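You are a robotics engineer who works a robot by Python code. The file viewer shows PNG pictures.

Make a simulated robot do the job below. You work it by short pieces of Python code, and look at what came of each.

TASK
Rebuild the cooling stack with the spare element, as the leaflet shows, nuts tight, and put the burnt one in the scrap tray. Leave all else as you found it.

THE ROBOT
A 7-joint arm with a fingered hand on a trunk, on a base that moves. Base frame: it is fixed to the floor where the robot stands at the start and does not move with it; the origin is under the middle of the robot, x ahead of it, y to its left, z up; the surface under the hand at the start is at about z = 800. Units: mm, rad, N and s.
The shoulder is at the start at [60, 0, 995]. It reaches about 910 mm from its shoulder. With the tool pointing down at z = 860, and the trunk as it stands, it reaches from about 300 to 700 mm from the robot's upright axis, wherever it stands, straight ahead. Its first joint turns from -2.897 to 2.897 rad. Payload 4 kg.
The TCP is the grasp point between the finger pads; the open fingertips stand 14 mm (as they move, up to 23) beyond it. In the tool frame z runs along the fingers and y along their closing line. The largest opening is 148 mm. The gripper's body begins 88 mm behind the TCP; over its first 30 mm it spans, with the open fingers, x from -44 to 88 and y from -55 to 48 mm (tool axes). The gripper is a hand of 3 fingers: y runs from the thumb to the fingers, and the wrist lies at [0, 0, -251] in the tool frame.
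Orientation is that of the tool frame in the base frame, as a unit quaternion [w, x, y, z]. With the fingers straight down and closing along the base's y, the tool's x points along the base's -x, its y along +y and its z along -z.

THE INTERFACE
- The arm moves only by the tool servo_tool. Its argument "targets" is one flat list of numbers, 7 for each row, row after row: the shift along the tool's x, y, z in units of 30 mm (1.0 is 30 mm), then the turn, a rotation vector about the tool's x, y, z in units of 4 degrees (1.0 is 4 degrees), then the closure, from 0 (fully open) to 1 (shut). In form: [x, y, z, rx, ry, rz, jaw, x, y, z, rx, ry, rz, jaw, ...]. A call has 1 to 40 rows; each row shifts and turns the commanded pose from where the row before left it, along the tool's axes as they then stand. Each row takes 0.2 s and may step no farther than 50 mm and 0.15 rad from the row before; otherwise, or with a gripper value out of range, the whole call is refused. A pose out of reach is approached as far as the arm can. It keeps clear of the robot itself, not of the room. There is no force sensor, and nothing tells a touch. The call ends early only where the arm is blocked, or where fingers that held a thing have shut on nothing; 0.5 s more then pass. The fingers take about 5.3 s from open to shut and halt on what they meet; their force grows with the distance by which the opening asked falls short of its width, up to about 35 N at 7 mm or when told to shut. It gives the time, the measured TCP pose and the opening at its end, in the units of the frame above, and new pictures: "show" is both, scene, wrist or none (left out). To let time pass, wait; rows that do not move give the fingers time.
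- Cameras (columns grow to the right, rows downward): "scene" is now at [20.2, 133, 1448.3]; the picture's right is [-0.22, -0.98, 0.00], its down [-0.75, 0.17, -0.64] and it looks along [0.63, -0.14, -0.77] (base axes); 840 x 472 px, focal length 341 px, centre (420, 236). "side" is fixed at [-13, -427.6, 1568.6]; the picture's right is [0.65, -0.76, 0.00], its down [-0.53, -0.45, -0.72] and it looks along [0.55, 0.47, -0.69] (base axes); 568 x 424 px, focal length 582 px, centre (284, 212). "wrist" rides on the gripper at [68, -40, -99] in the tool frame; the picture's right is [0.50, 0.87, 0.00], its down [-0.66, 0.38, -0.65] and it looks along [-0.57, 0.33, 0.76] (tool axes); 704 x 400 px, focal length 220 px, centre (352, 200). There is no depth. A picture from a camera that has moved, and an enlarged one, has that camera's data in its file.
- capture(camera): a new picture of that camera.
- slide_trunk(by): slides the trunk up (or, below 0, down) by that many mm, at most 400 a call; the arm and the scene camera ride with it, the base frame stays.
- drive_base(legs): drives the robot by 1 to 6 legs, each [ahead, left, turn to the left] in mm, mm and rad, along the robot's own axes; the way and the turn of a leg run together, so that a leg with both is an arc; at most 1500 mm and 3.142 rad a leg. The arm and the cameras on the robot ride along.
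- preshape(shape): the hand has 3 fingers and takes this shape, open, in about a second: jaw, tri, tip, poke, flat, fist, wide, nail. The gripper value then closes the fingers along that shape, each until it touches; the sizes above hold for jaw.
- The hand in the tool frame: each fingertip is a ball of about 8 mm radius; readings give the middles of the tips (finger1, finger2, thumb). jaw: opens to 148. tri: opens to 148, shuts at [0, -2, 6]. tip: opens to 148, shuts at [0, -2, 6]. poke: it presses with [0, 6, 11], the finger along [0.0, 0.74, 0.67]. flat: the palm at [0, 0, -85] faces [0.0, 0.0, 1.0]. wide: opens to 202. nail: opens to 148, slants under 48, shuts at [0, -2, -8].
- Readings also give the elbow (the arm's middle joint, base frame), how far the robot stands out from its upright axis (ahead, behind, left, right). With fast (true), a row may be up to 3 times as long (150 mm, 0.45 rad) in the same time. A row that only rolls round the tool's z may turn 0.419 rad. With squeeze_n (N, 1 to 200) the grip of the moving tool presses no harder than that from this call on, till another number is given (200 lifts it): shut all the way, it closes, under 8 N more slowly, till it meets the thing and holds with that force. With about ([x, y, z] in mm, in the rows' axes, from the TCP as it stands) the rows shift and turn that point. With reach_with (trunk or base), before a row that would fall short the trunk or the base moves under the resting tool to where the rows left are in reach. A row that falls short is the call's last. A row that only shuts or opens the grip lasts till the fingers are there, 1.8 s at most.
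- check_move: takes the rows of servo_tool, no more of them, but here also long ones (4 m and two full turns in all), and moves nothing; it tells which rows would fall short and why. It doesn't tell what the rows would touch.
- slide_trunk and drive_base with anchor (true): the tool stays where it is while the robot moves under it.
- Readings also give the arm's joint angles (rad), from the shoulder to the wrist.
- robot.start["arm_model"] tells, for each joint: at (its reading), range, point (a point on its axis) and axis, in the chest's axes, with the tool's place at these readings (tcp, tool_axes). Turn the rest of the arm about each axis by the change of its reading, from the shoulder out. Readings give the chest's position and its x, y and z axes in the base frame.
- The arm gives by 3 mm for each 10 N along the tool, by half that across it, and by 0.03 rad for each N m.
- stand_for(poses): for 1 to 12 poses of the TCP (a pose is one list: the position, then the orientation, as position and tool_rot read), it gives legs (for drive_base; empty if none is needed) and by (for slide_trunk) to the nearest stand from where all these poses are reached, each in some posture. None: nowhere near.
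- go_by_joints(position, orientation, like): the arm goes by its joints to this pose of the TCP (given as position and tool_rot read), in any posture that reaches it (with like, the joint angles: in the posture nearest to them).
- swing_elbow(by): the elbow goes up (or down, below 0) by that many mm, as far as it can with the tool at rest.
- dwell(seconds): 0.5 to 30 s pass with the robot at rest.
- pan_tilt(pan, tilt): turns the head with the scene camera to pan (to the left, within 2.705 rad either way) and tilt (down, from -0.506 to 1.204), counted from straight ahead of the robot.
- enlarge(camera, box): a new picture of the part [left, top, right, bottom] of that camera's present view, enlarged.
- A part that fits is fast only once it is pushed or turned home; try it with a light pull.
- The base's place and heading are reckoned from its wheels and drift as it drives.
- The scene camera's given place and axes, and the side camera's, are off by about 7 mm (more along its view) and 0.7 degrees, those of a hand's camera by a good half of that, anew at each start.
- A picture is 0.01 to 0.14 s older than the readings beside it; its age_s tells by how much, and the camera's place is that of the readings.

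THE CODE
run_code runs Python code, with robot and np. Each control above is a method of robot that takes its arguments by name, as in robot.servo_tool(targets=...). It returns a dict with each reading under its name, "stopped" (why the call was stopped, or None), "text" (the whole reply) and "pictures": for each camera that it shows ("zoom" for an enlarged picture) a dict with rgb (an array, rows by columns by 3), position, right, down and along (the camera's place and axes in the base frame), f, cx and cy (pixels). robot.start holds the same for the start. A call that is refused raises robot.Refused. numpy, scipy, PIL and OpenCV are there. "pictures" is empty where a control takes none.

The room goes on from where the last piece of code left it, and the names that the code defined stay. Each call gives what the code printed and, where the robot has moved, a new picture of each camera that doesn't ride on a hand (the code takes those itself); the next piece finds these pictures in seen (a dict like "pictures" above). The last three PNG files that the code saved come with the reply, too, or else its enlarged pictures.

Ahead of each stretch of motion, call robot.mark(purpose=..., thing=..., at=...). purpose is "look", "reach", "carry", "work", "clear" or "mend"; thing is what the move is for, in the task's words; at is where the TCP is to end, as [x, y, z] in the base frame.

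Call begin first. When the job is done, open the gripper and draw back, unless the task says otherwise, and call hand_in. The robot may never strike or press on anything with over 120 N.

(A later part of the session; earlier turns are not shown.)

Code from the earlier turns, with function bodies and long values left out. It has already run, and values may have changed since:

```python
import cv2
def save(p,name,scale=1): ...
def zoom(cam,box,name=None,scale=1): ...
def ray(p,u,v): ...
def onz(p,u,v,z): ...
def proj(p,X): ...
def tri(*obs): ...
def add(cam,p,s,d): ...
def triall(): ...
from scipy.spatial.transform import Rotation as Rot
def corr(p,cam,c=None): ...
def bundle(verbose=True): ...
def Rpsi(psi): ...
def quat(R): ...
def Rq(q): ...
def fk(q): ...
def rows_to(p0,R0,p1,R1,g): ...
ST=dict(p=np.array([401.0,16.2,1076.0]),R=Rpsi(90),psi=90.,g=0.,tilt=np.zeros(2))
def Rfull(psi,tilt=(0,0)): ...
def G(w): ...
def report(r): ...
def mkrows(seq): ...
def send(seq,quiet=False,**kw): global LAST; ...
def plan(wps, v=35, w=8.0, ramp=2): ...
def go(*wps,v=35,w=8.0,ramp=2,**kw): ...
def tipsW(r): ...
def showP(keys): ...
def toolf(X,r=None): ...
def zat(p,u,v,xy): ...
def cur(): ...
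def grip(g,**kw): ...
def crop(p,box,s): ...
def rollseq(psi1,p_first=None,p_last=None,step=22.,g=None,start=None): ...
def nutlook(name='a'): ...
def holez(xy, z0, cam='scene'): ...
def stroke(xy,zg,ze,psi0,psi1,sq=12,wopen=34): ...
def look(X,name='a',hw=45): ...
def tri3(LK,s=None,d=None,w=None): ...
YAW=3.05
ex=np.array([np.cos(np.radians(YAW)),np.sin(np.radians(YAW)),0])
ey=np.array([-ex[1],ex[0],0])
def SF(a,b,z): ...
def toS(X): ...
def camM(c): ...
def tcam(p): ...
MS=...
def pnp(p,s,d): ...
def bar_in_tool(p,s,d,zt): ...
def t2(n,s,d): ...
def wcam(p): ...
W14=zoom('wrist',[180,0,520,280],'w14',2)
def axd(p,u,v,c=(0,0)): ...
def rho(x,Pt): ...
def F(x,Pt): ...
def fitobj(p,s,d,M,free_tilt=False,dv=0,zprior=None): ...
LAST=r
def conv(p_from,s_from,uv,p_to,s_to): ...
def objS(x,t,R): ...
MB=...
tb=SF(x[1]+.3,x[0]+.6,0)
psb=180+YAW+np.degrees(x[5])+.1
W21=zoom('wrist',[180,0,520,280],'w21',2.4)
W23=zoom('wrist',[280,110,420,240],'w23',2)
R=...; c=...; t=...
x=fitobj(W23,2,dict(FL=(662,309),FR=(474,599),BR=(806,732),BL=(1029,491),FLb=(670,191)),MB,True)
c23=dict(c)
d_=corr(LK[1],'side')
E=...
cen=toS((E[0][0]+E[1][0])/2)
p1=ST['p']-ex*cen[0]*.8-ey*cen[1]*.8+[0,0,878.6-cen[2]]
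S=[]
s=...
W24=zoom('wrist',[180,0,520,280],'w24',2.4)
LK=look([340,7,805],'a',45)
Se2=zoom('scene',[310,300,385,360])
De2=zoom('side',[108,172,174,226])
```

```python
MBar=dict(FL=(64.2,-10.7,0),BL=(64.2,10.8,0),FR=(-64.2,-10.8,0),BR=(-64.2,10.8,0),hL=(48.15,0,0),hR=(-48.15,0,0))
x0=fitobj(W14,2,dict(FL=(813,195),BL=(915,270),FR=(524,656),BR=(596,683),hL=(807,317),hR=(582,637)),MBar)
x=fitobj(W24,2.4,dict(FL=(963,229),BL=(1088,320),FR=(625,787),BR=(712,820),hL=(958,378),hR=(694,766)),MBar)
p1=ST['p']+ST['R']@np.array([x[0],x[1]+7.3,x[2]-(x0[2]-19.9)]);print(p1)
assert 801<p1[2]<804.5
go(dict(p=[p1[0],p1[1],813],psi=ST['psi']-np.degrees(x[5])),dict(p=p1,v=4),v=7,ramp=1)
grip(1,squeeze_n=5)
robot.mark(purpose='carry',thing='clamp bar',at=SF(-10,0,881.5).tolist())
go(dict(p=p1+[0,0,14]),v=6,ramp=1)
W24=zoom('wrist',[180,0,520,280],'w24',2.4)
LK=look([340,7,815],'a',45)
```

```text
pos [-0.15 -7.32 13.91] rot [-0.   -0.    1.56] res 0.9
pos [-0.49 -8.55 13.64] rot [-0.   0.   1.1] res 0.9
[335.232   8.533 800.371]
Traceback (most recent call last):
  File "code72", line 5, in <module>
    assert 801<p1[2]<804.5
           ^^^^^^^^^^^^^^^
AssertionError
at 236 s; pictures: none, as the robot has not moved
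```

```python
p1[2]+=.2
go(dict(p=[p1[0],p1[1],813],psi=ST['psi']-np.degrees(x[5])),dict(p=p1,v=4),v=7,ramp=1)
grip(1,squeeze_n=5)
robot.mark(purpose='carry',thing='clamp bar',at=SF(-10,0,881.5).tolist())
go(dict(p=p1+[0,0,14]),v=6,ramp=1)
W24=zoom('wrist',[180,0,520,280],'w24',2.4)
LK=look([340,7,815],'a',45)
```

```text
t 237.2 stop None pos [333.9, 7.4, 800.6] err [-1.3 -1.1  0. ] roterr [ 0.41 -0.08 -0.01] psi 180.9 w 41.4 
  tips [[25.8, 14.7, -8.5], [-24.9, 15.5, -7.8], [-0.2, -30.4, -8.6]] q [0.609, 0.887, 0.648, 2.456, -1.737, 0.489, -1.562] chest [0.1, -0.2, 1148.0]
t 238.7 stop None pos [334.0, 7.7, 800.3] err [-1.2 -0.8 -0.3] roterr [ 0.41 -0.08 -0.01] psi 180.9 w 27.0 
  tips [[16.0, 10.4, -8.9], [-15.2, 10.1, -9.3], [-0.3, -23.4, -8.5]] q [0.609, 0.888, 0.648, 2.456, -1.74, 0.49, -1.559] chest [0.2, -0.2, 1148.0]
t 239.8 stop None pos [333.7, 7.1, 814.0] err [-1.5 -1.4 -0.6] roterr [ 0.41 -0.08 -0.01] psi 180.9 w 26.6 
  tips [[16.0, 10.4, -8.9], [-15.6, 9.0, -8.7], [-0.3, -23.4, -8.5]] q [0.616, 0.833, 0.667, 2.471, -1.655, 0.471, -1.623] chest [0.3, -0.2, 1148.0]
at 240 s; pictures: scene, side, w24.png, a.png
```

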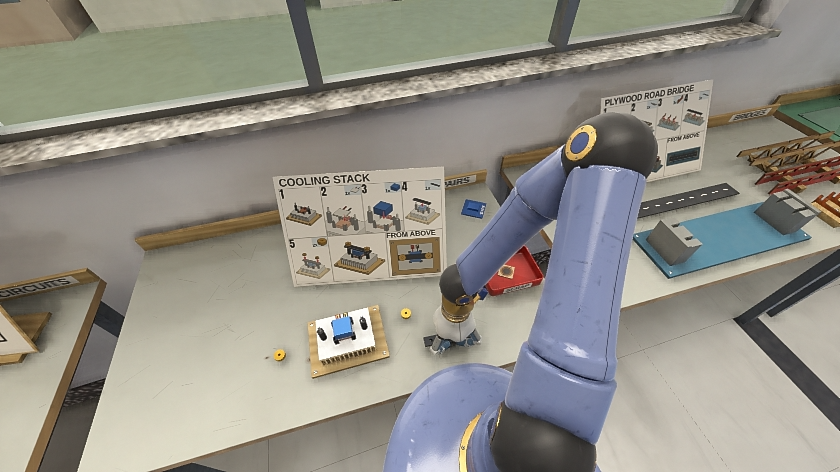

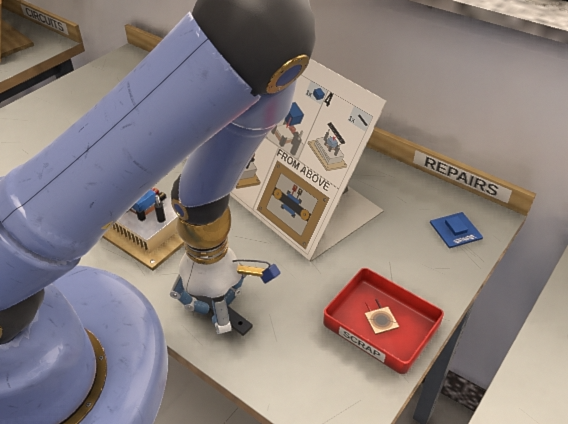

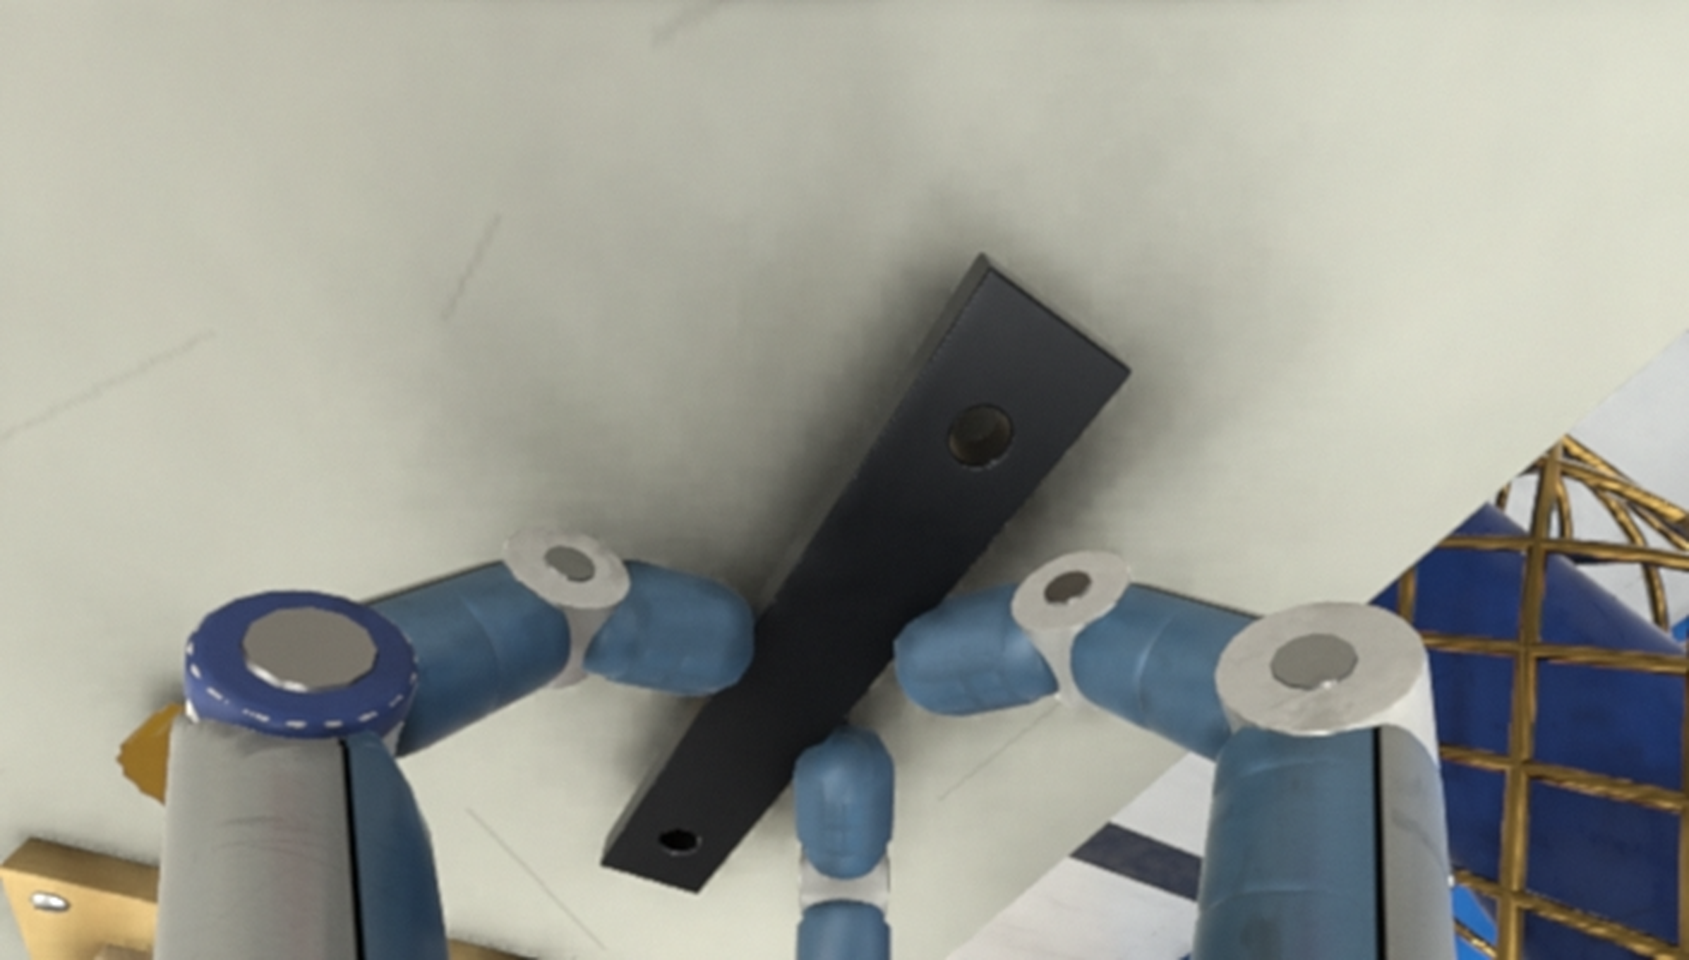

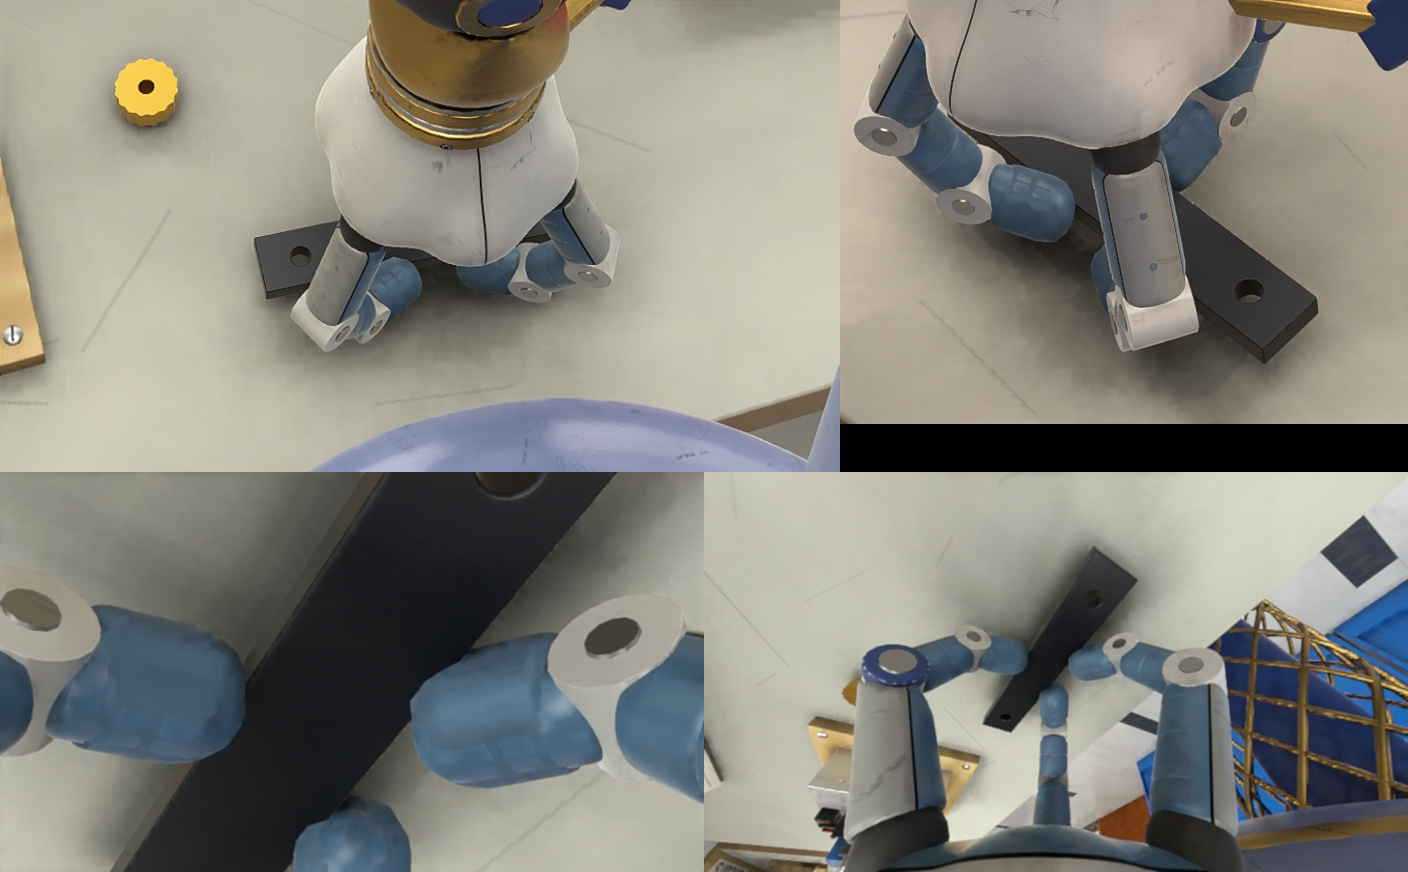

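```python
import inspect
print(MBar); print(ST)
r=fitobj(W24,2.4,dict(FL=(992,268),BL=(1132,371),FR=(600,863),BR=(697,893),hL=(980,435),hR=(679,841)),MBar,True)
print(r)
```

```text
{'FL': (64.2, -10.7, 0), 'BL': (64.2, 10.8, 0), 'FR': (-64.2, -10.8, 0), 'BR': (-64.2, 10.8, 0), 'hL': (48.15, 0, 0), 'hR': (-48.15, 0, 0)}
{'p': array([335.232,   8.533, 814.571]), 'R': array([[ 0.016, -1.   ,  0.   ],
       [-1.   , -0.016,  0.   ],
       [ 0.   ,  0.   , -1.   ]]), 'psi': 180.902691121873, 'g': 1.0, 'tilt': array([0., 0.])}
pos [-0.42 -8.17 -6.73] rot [ 1.24 -0.07  1.62] res 1.0
[-0.418 -8.171 -6.731  0.022 -0.001  0.028]
at 240 s; pictures: none, as the robot has not moved
```

```python
W25=robot.capture(camera='wrist')['pictures']['wrist'];save(W25,'w.png',2.4)
sc=robot.capture(camera='scene')['pictures']['scene'];save(sc,'s.png',2)
sd=robot.capture(camera='side')['pictures']['side'];save(sd,'d.png',2.5)
print(MS)
```

```text
{'hsFL': (-49.6, 63.7, 842.3), 'hsFR': (-49.6, -63.7, 842.3), 'hsBL': (49.6, 63.7, 842.3), 'hsBR': (49.6, -63.7, 842.3), 'studL': (0, 48.15, 900.0), 'studR': (0, -48.15, 900.0), 'scFL': (np.float64(-60.25271513923948), np.float64(80.24491598451561), np.float64(809.4016243184893)), 'bFL': (np.float64(-69.8189902562753), np.float64(90.11312474634592), np.float64(807.6354028310006)), 'scFR': (np.float64(-60.25271513923948), np.float64(-80.24491598451561), np.float64(809.4016243184893)), 'bFR': (np.float64(-69.8189902562753), np.float64(-90.11312474634592), np.float64(807.6354028310006)), 'scBL': (np.float64(60.25271513923948), np.float64(80.24491598451561), np.float64(809.4016243184893)), 'bBL': (np.float64(69.8189902562753), np.float64(90.11312474634592), np.float64(807.6354028310006)), 'scBR': (np.float64(60.25271513923948), np.float64(-80.24491598451561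), np.float64(809.4016243184893)), 'bBR': (np.float64(69.8189902562753), np.float64(-90.11312474634592), np.float64(807.6354028310006)), 'elFL': (-20, 20, 857.6), 'elFR': (-20, -20, 857.6), 'elBR': (20, -20, 857.6), 'elBL': (20, 20, 857.6)}
at 240 s; pictures: w.png, s.png, d.png
```

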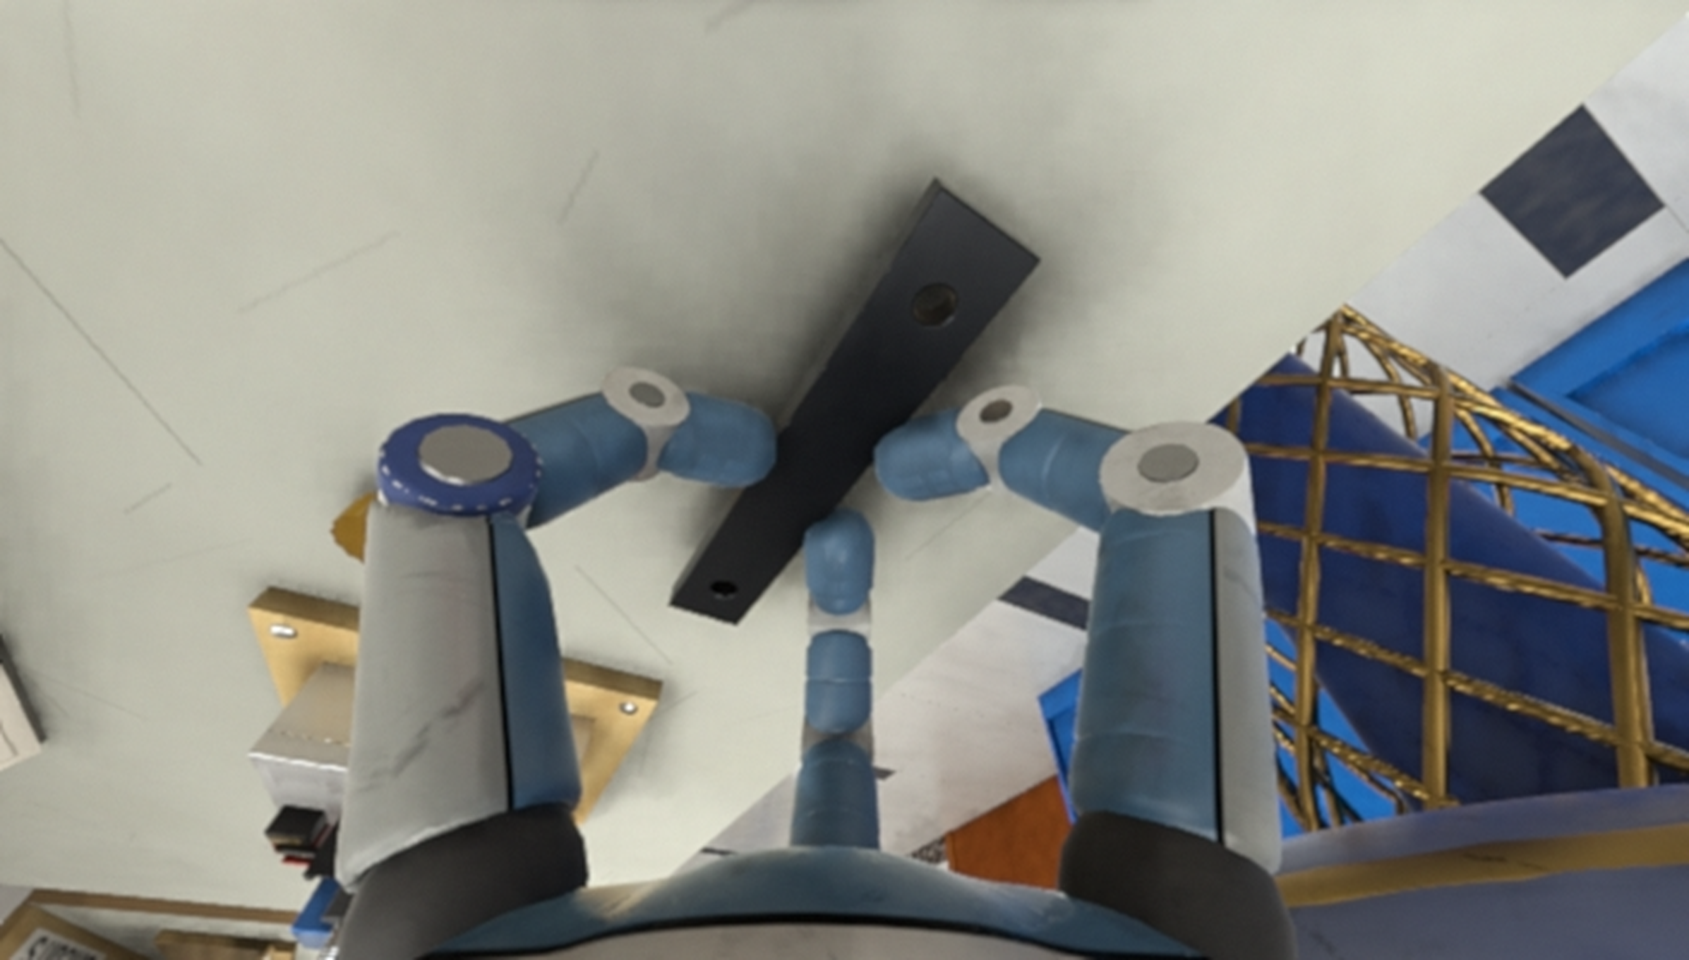

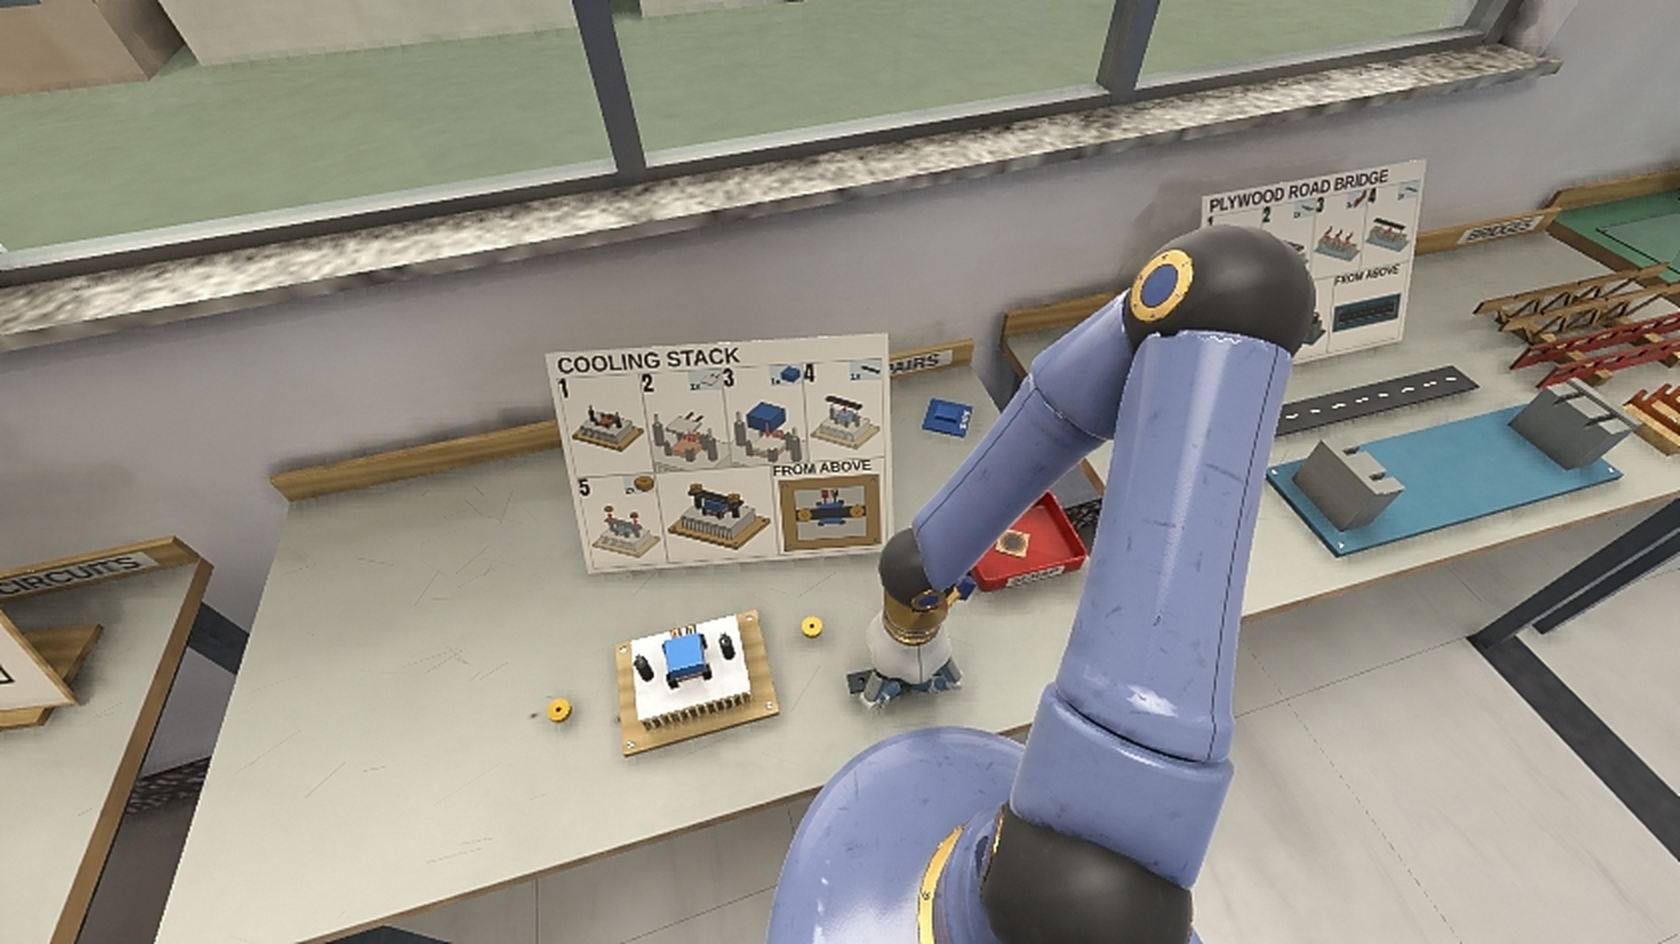

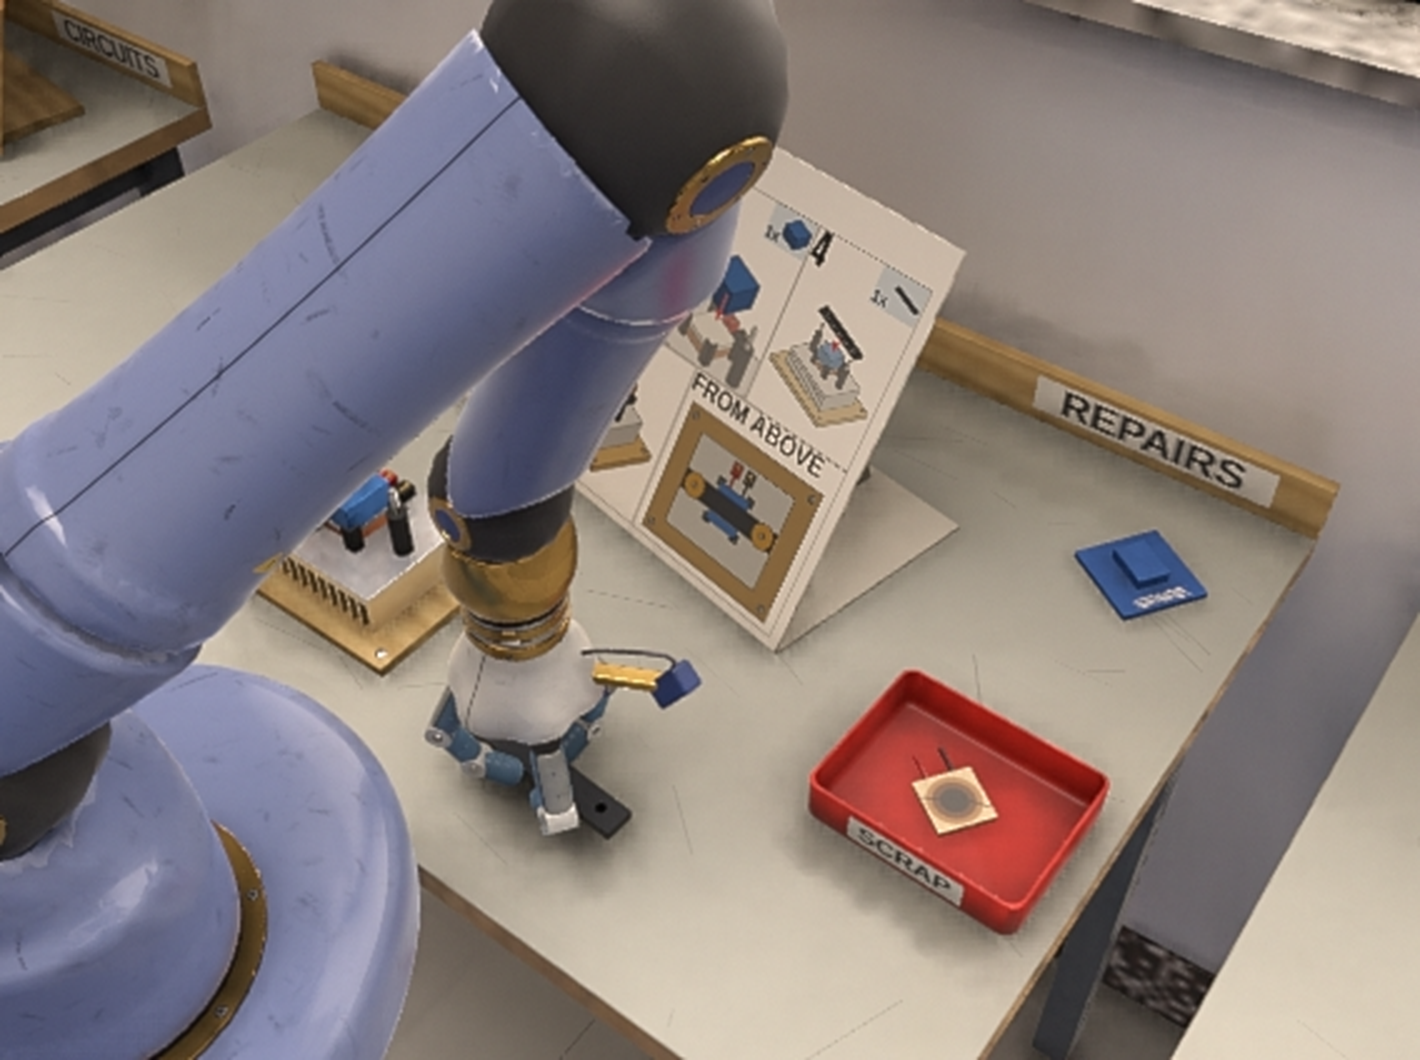

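```python
xb=fitobj(W25,2.4,dict(FL=(941,187),BL=(1039,260),FR=(670,603),BR=(737,624),hL=(934,304),hR=(723,589)),MBar,True)
print(W24['f'],W24['cx'],W24['cy'],W25['f'])
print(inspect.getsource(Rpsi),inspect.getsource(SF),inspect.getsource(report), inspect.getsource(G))
```

```text
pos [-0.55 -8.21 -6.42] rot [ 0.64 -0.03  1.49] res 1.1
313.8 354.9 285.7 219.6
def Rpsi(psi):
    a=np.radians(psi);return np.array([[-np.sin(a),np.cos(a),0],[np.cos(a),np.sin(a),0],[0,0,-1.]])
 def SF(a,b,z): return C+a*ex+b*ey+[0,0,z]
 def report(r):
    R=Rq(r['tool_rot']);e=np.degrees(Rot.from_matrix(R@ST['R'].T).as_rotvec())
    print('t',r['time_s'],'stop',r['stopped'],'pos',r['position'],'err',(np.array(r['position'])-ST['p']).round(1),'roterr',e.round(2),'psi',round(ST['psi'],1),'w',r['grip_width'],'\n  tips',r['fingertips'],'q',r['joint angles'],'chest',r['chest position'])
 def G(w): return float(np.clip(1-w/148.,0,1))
at 240 s; pictures: none, as the robot has not moved
```

```python
tg=SF(-8.4,-0.5,907.5)
robot.mark(purpose='carry',thing='clamp bar',at=[float(x) for x in SF(-8.4,-0.5,881)])
go(dict(p=[339,22,868]),dict(p=[366,125,922],psi=183),dict(p=SF(-8.4,-4,921),psi=184.9),dict(p=tg,v=12),v=28)
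W26=robot.capture(camera='wrist')['pictures']['wrist'];save(W26,'w.png',2.4)
LK=look(SF(0,-20,895),'a',50)
```

```text
t 243.1 stop None pos [388.9, 252.1, 906.1] err [ 1.   0.2 -1.4] roterr [ 0.32  0.01 -0.28] psi 184.9 w 26.6 
  tips [[16.0, 10.4, -8.9], [-15.6, 9.0, -8.7], [0.3, -24.9, -7.3]] q [0.105, 0.84, 0.974, 2.019, -0.972, 0.836, -1.78] chest [0.2, -0.1, 1148.0]
at 243 s; pictures: scene, side, w.png, a.png
```

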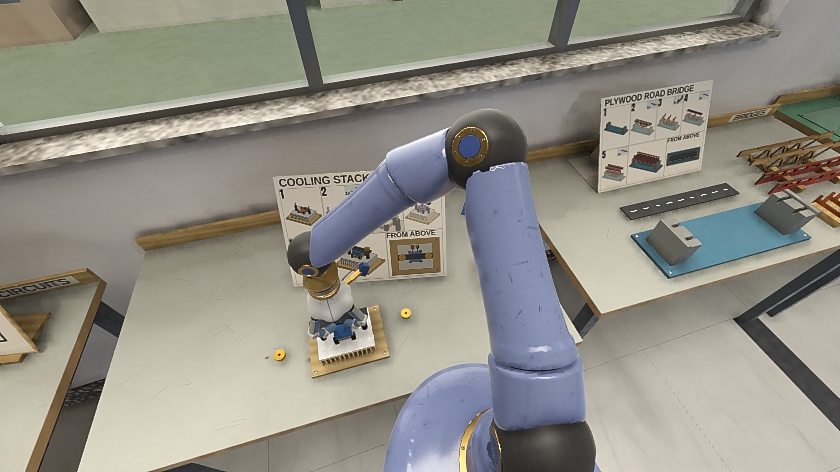

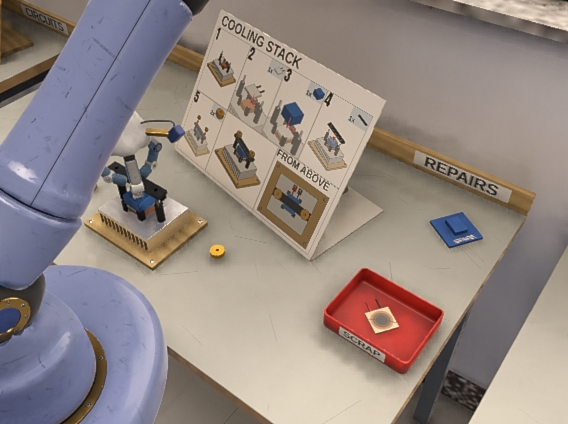

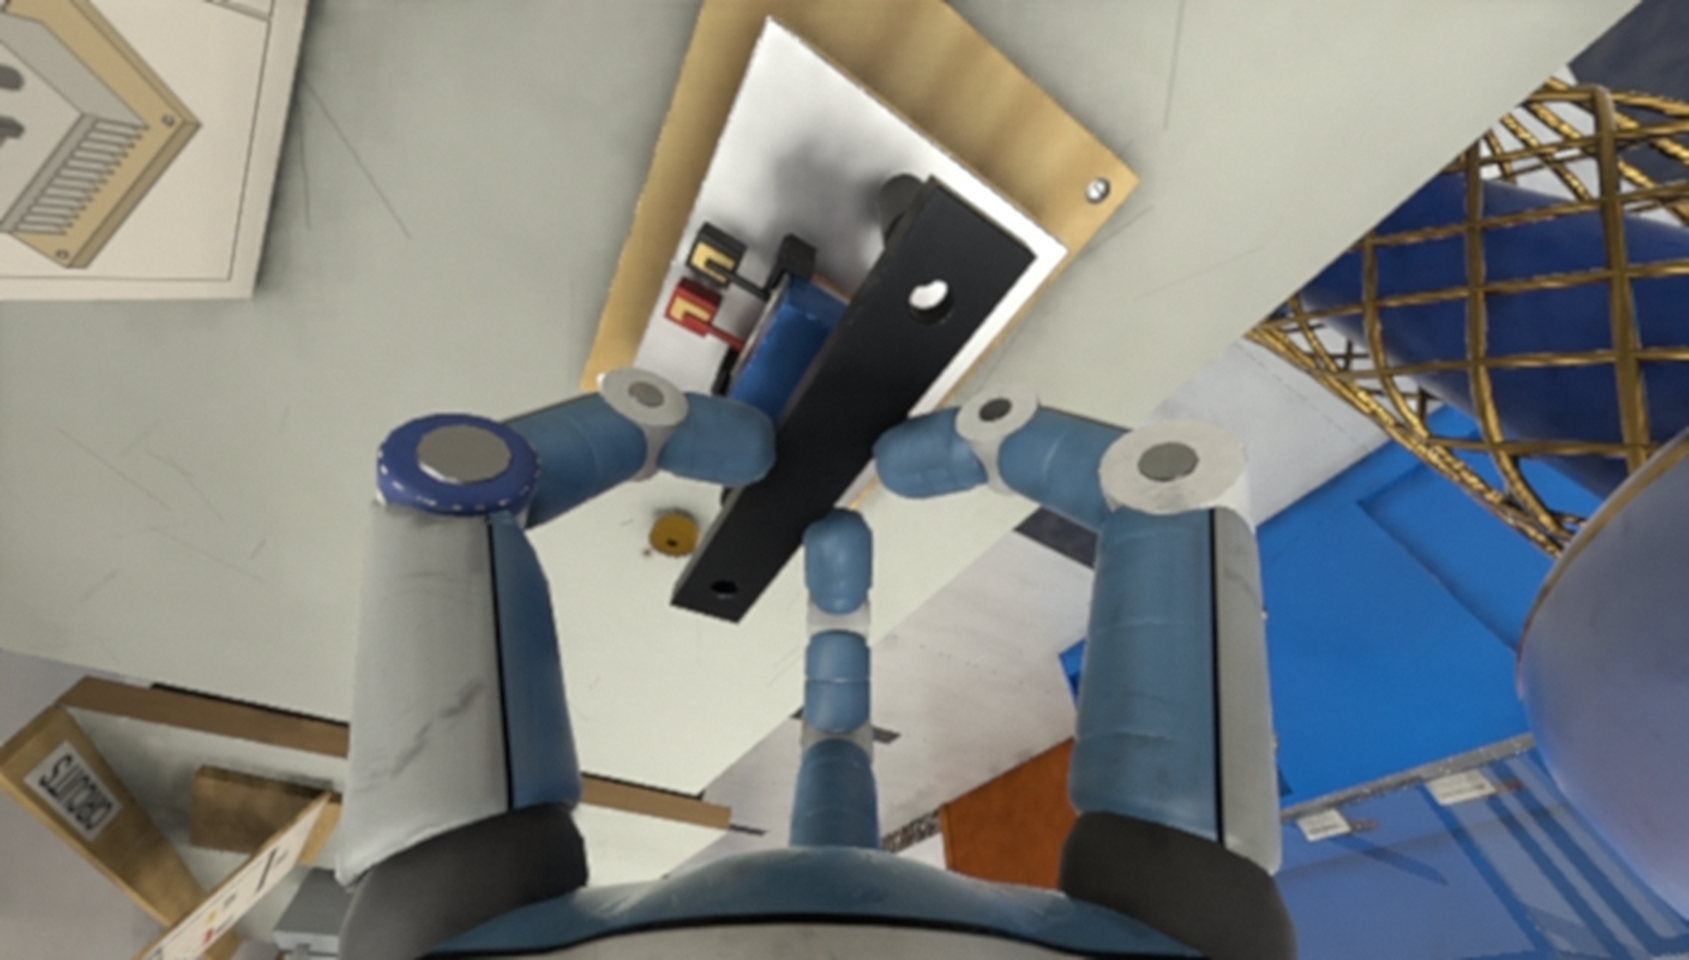

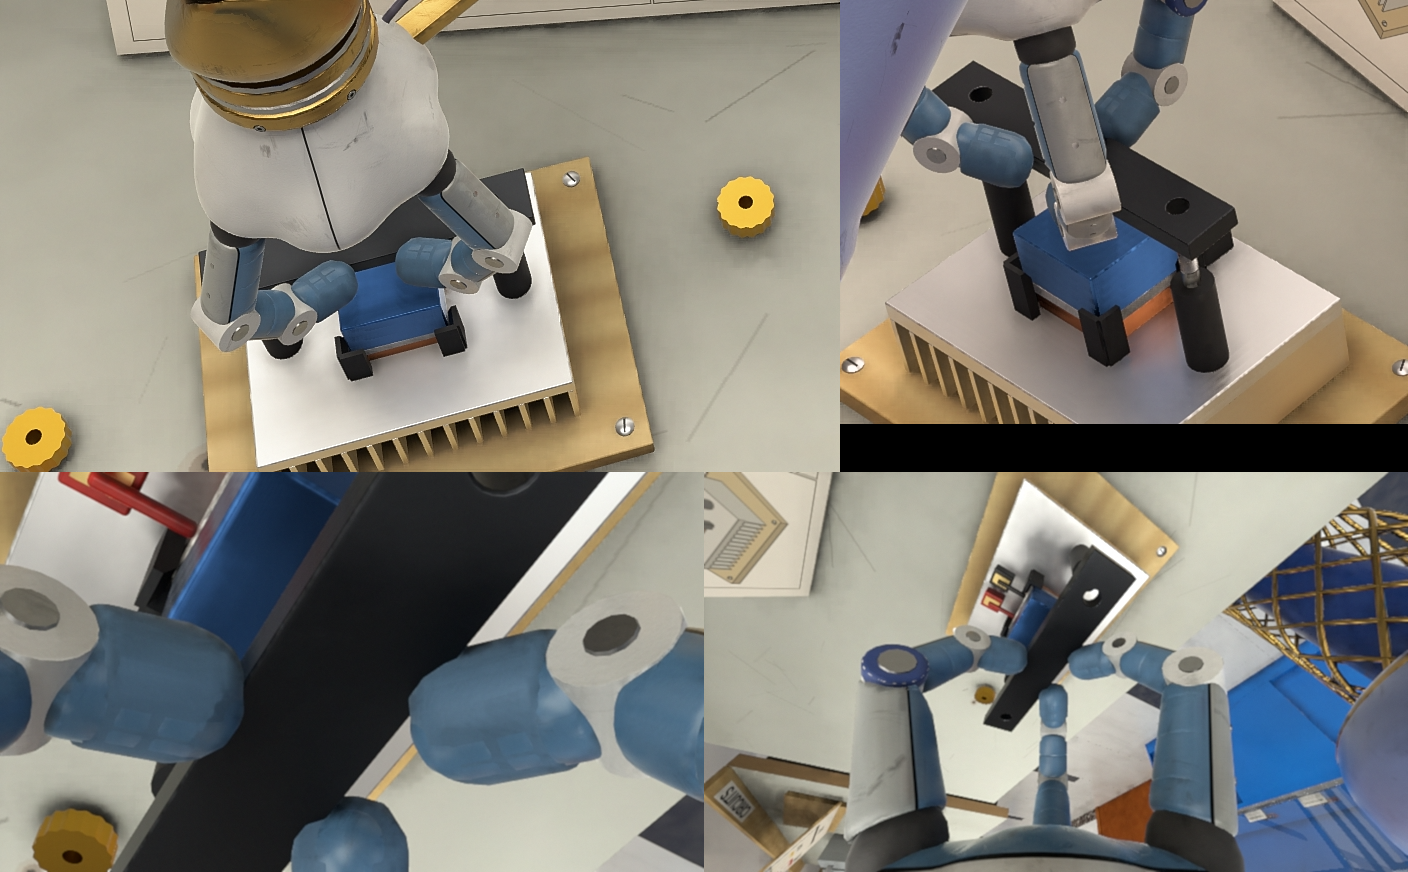

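```python
xb=fitobj(W26,2.4,dict(FL=(936,182),BL=(1036,256),FR=(670,603),BR=(738,623),hL=(930,301),hR=(724,588)),MBar,True)
c,t,R=pnp(W26,2.4,dict(hsBR=(769,18),hsFR=(1066,249),scFR=(1098,189),bFR=(1140,181)))
q,e=objS(xb,t,R)
for k in('hL','hR'):
    print(k,toS(t+R@(Rot.from_rotvec(xb[3:]).apply(MBar[k])+xb[:3])).round(2))
D=zoom('side',[100,150,190,225],'d',2.5)
cd=corr(D,'side')
im=cv2.resize(D['rgb'],None,fx=2.5,fy=2.5,interpolation=cv2.INTER_CUBIC)
for b in(48.15,-48.15):
    for z in(842.3,879.4,900,913):
        u,v=proj(cd,SF(0,b,z))*2.5;cv2.circle(im,(int(u),int(v)),3,(0,255,0),-1)
save(im,'d.png')
```

```text
pos [-0.29 -8.78 -6.67] rot [0.84 0.3  0.88] res 0.9
pnp res 1.9 TCP(S) [ -9.2  -0.6 907.2] cmd(S) [ -8.4  -0.5 907.5] roterr [ 0.55 -0.22 -0.21]
obj in S [ -0.46  -0.09 913.96] rot [   1.69    0.48 -179.24]
hL [  0.17 -48.23 913.75]
hR [ -1.1   48.06 914.16]
at 243 s; pictures: d.png
```

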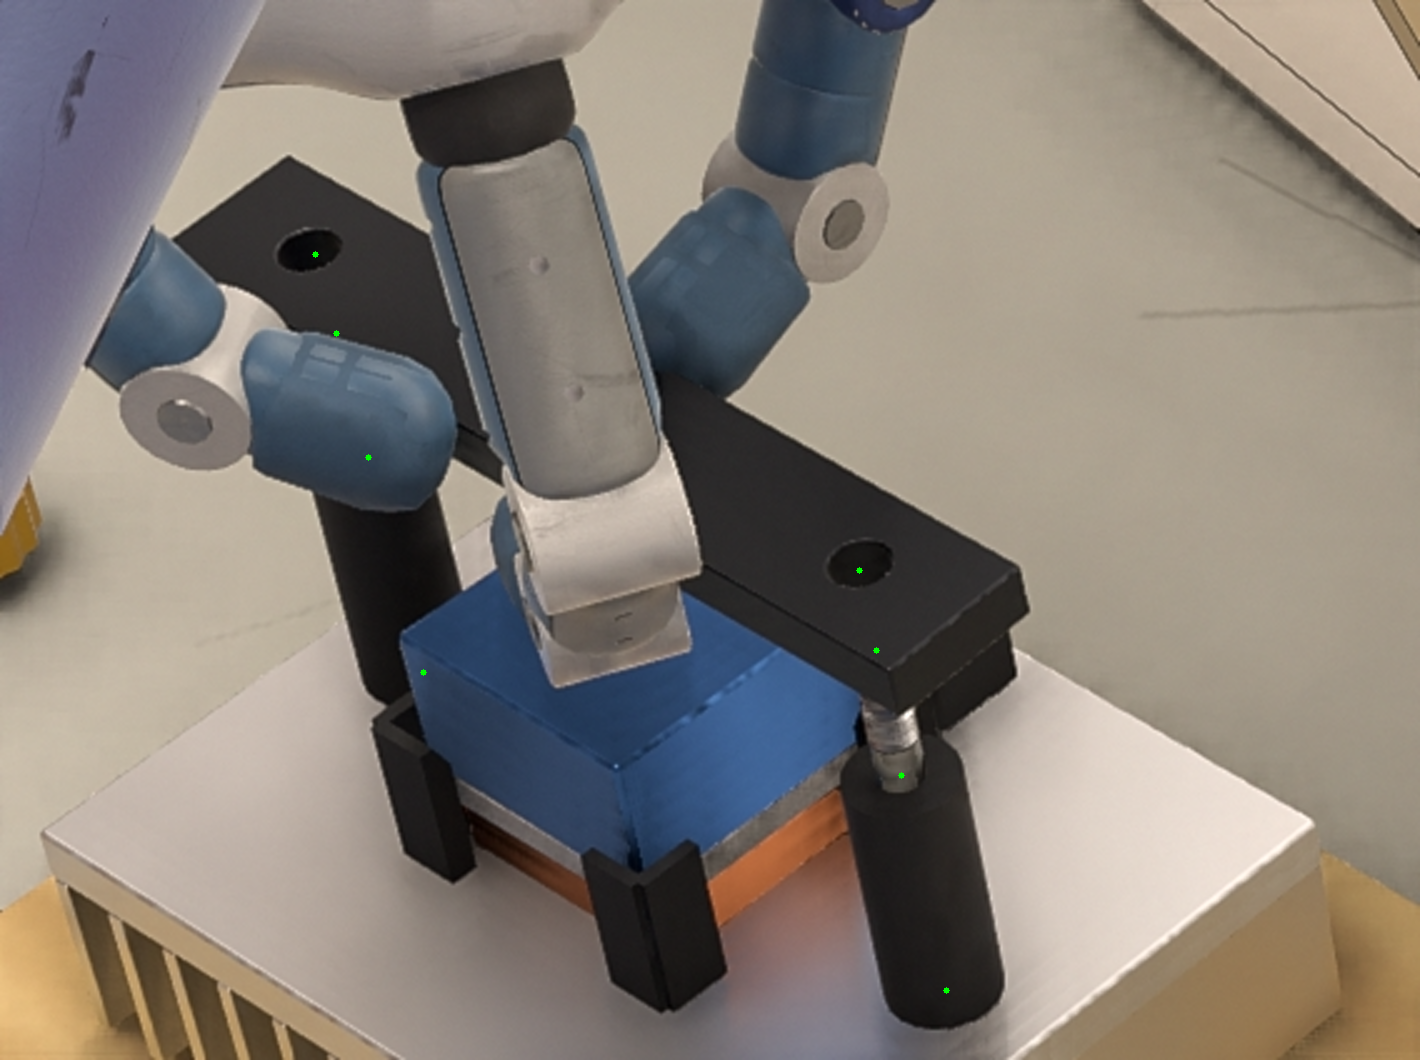

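```python
go(dict(p=SF(-8.0,-0.3,904),psi=184.15,v=2),dict(p=SF(-8.0,-0.3,895),v=3),v=3)
W27=robot.capture(camera='wrist')['pictures']['wrist'];save(W27,'w.png',2.4)
D=zoom('side',[100,150,190,225],'d',2.5)
```

```text
t 244.7 stop None pos [389.2, 251.9, 895.0] err [ 0.9 -0.2  0. ] roterr [ 0.32  0.01 -0.02] psi 184.2 w 26.6 
  tips [[16.0, 10.4, -8.9], [-15.6, 9.0, -8.7], [0.3, -24.9, -7.3]] q [0.087, 0.859, 0.944, 2.019, -0.997, 0.813, -1.756] chest [0.3, -0.1, 1148.0]
at 245 s; pictures: scene, side, w.png, d.png
```

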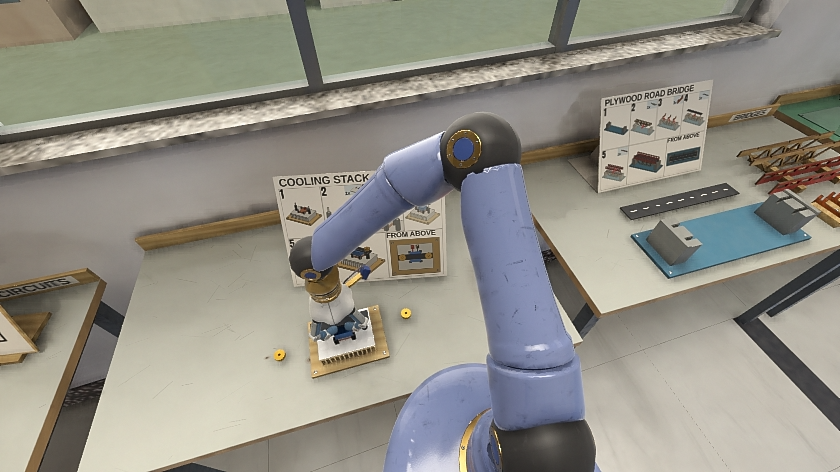

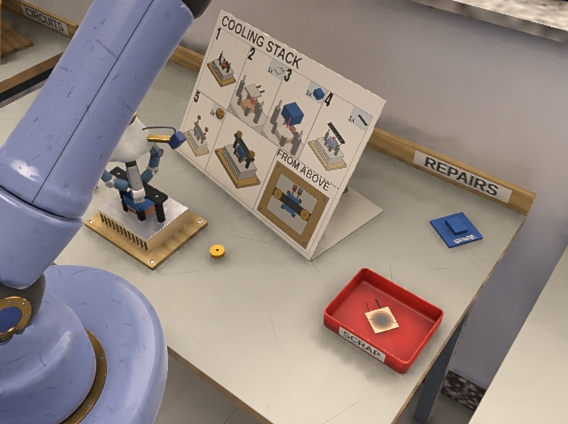

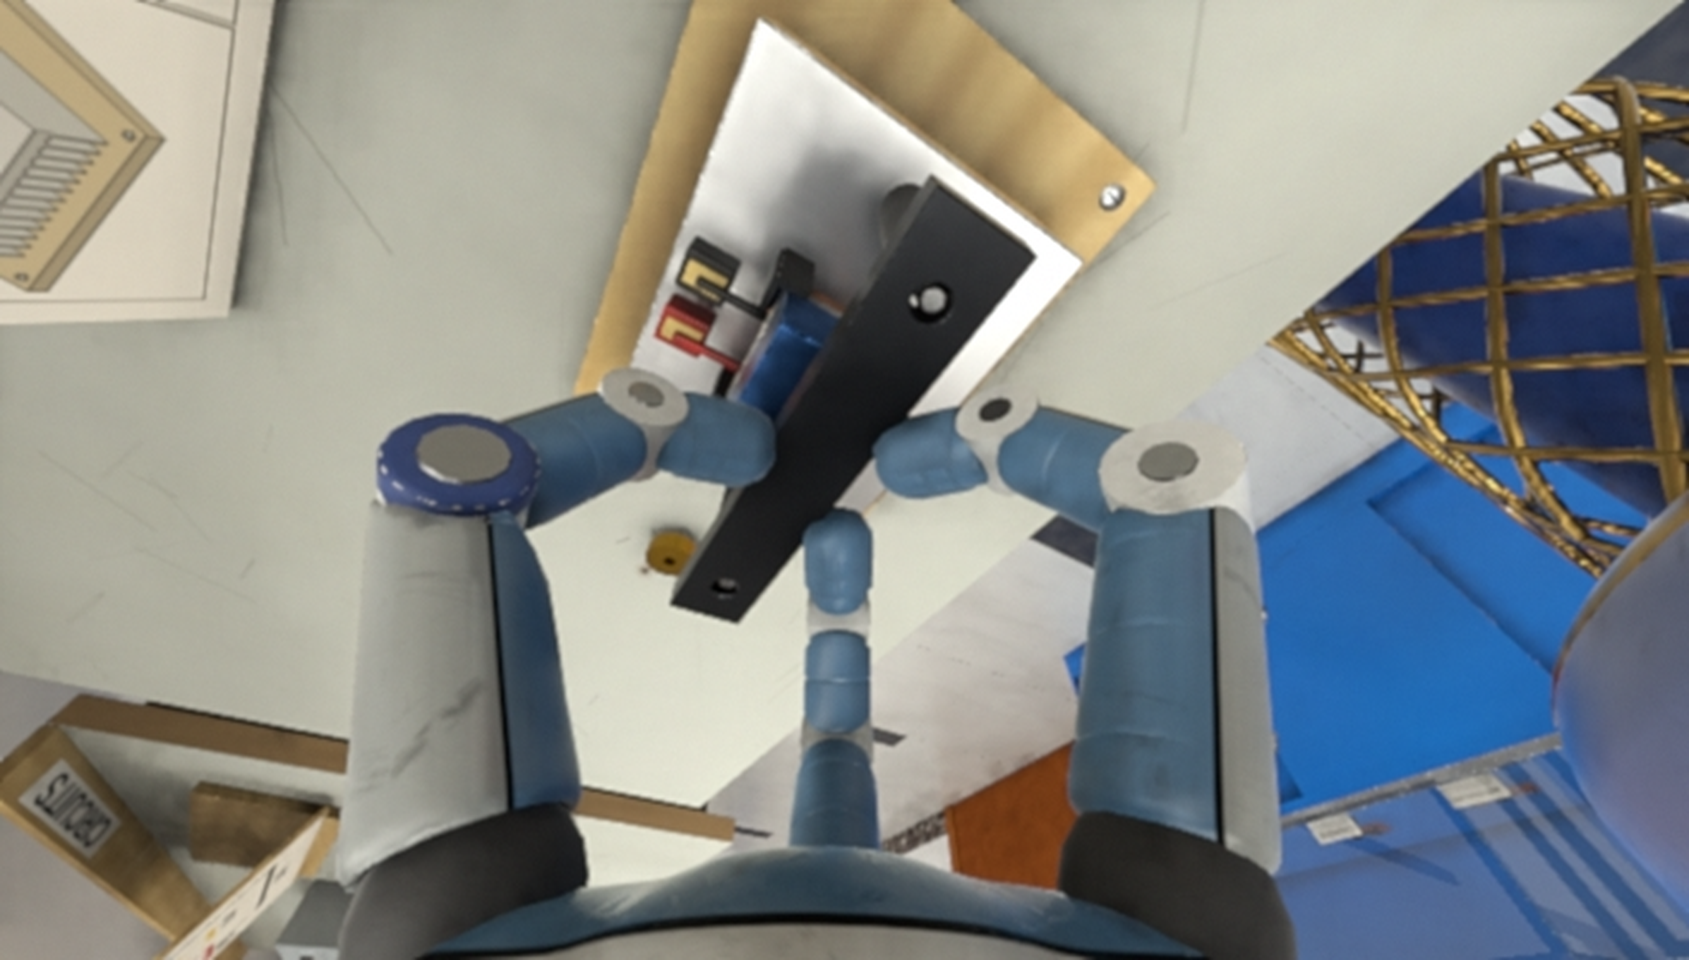

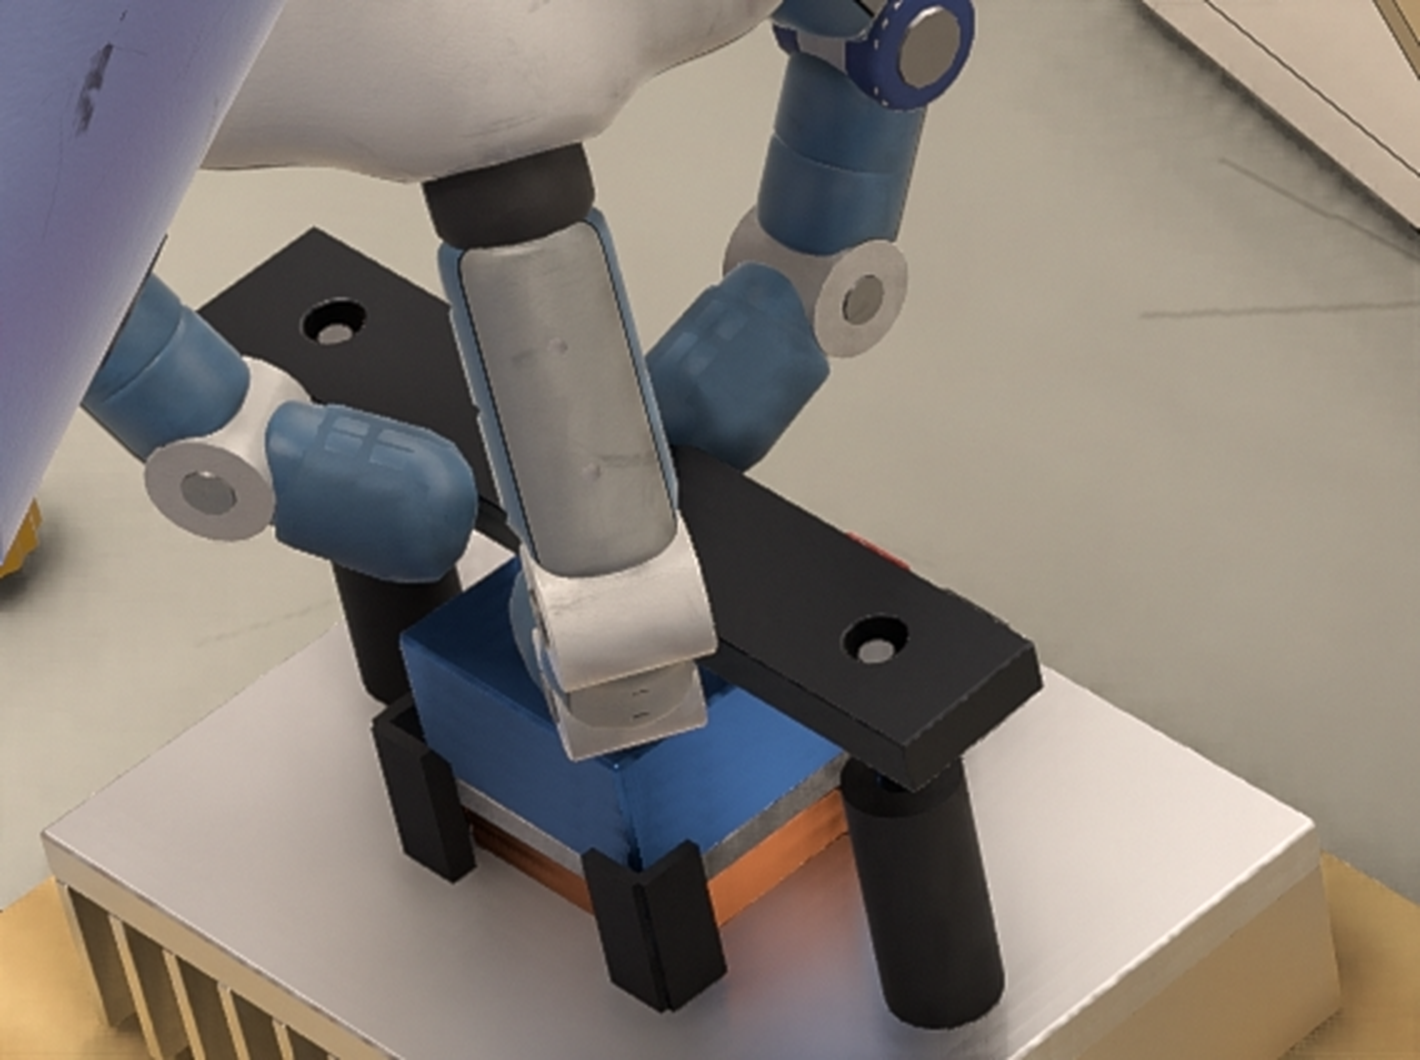

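```python
go(dict(p=SF(-8.0,-0.3,881.5)),v=4)
W28=robot.capture(camera='wrist')['pictures']['wrist'];save(W28,'w.png',2.4)
D=zoom('side',[100,150,190,225]);cd=corr(D,'side')
im=cv2.resize(D['rgb'],None,fx=2.5,fy=2.5,interpolation=cv2.INTER_CUBIC)
for a in(10.75,-10.75):
  for b in(64.2,-64.2):
        u,v=proj(cd,SF(a,b,887))*2.5;cv2.circle(im,(int(u),int(v)),3,(0,255,0),-1)
save(im,'d.png')
```

```text
t 246.2 stop None pos [387.2, 250.8, 881.7] err [-1.1 -1.3  0.2] roterr [ 0.24  0.09 -0.02] psi 184.2 w 26.6 
  tips [[16.0, 10.4, -8.9], [-15.6, 9.0, -8.7], [0.3, -24.9, -7.3]] q [0.066, 0.881, 0.913, 2.019, -1.026, 0.789, -1.735] chest [0.3, -0.1, 1148.0]
at 246 s; pictures: scene, side, w.png, d.png
```

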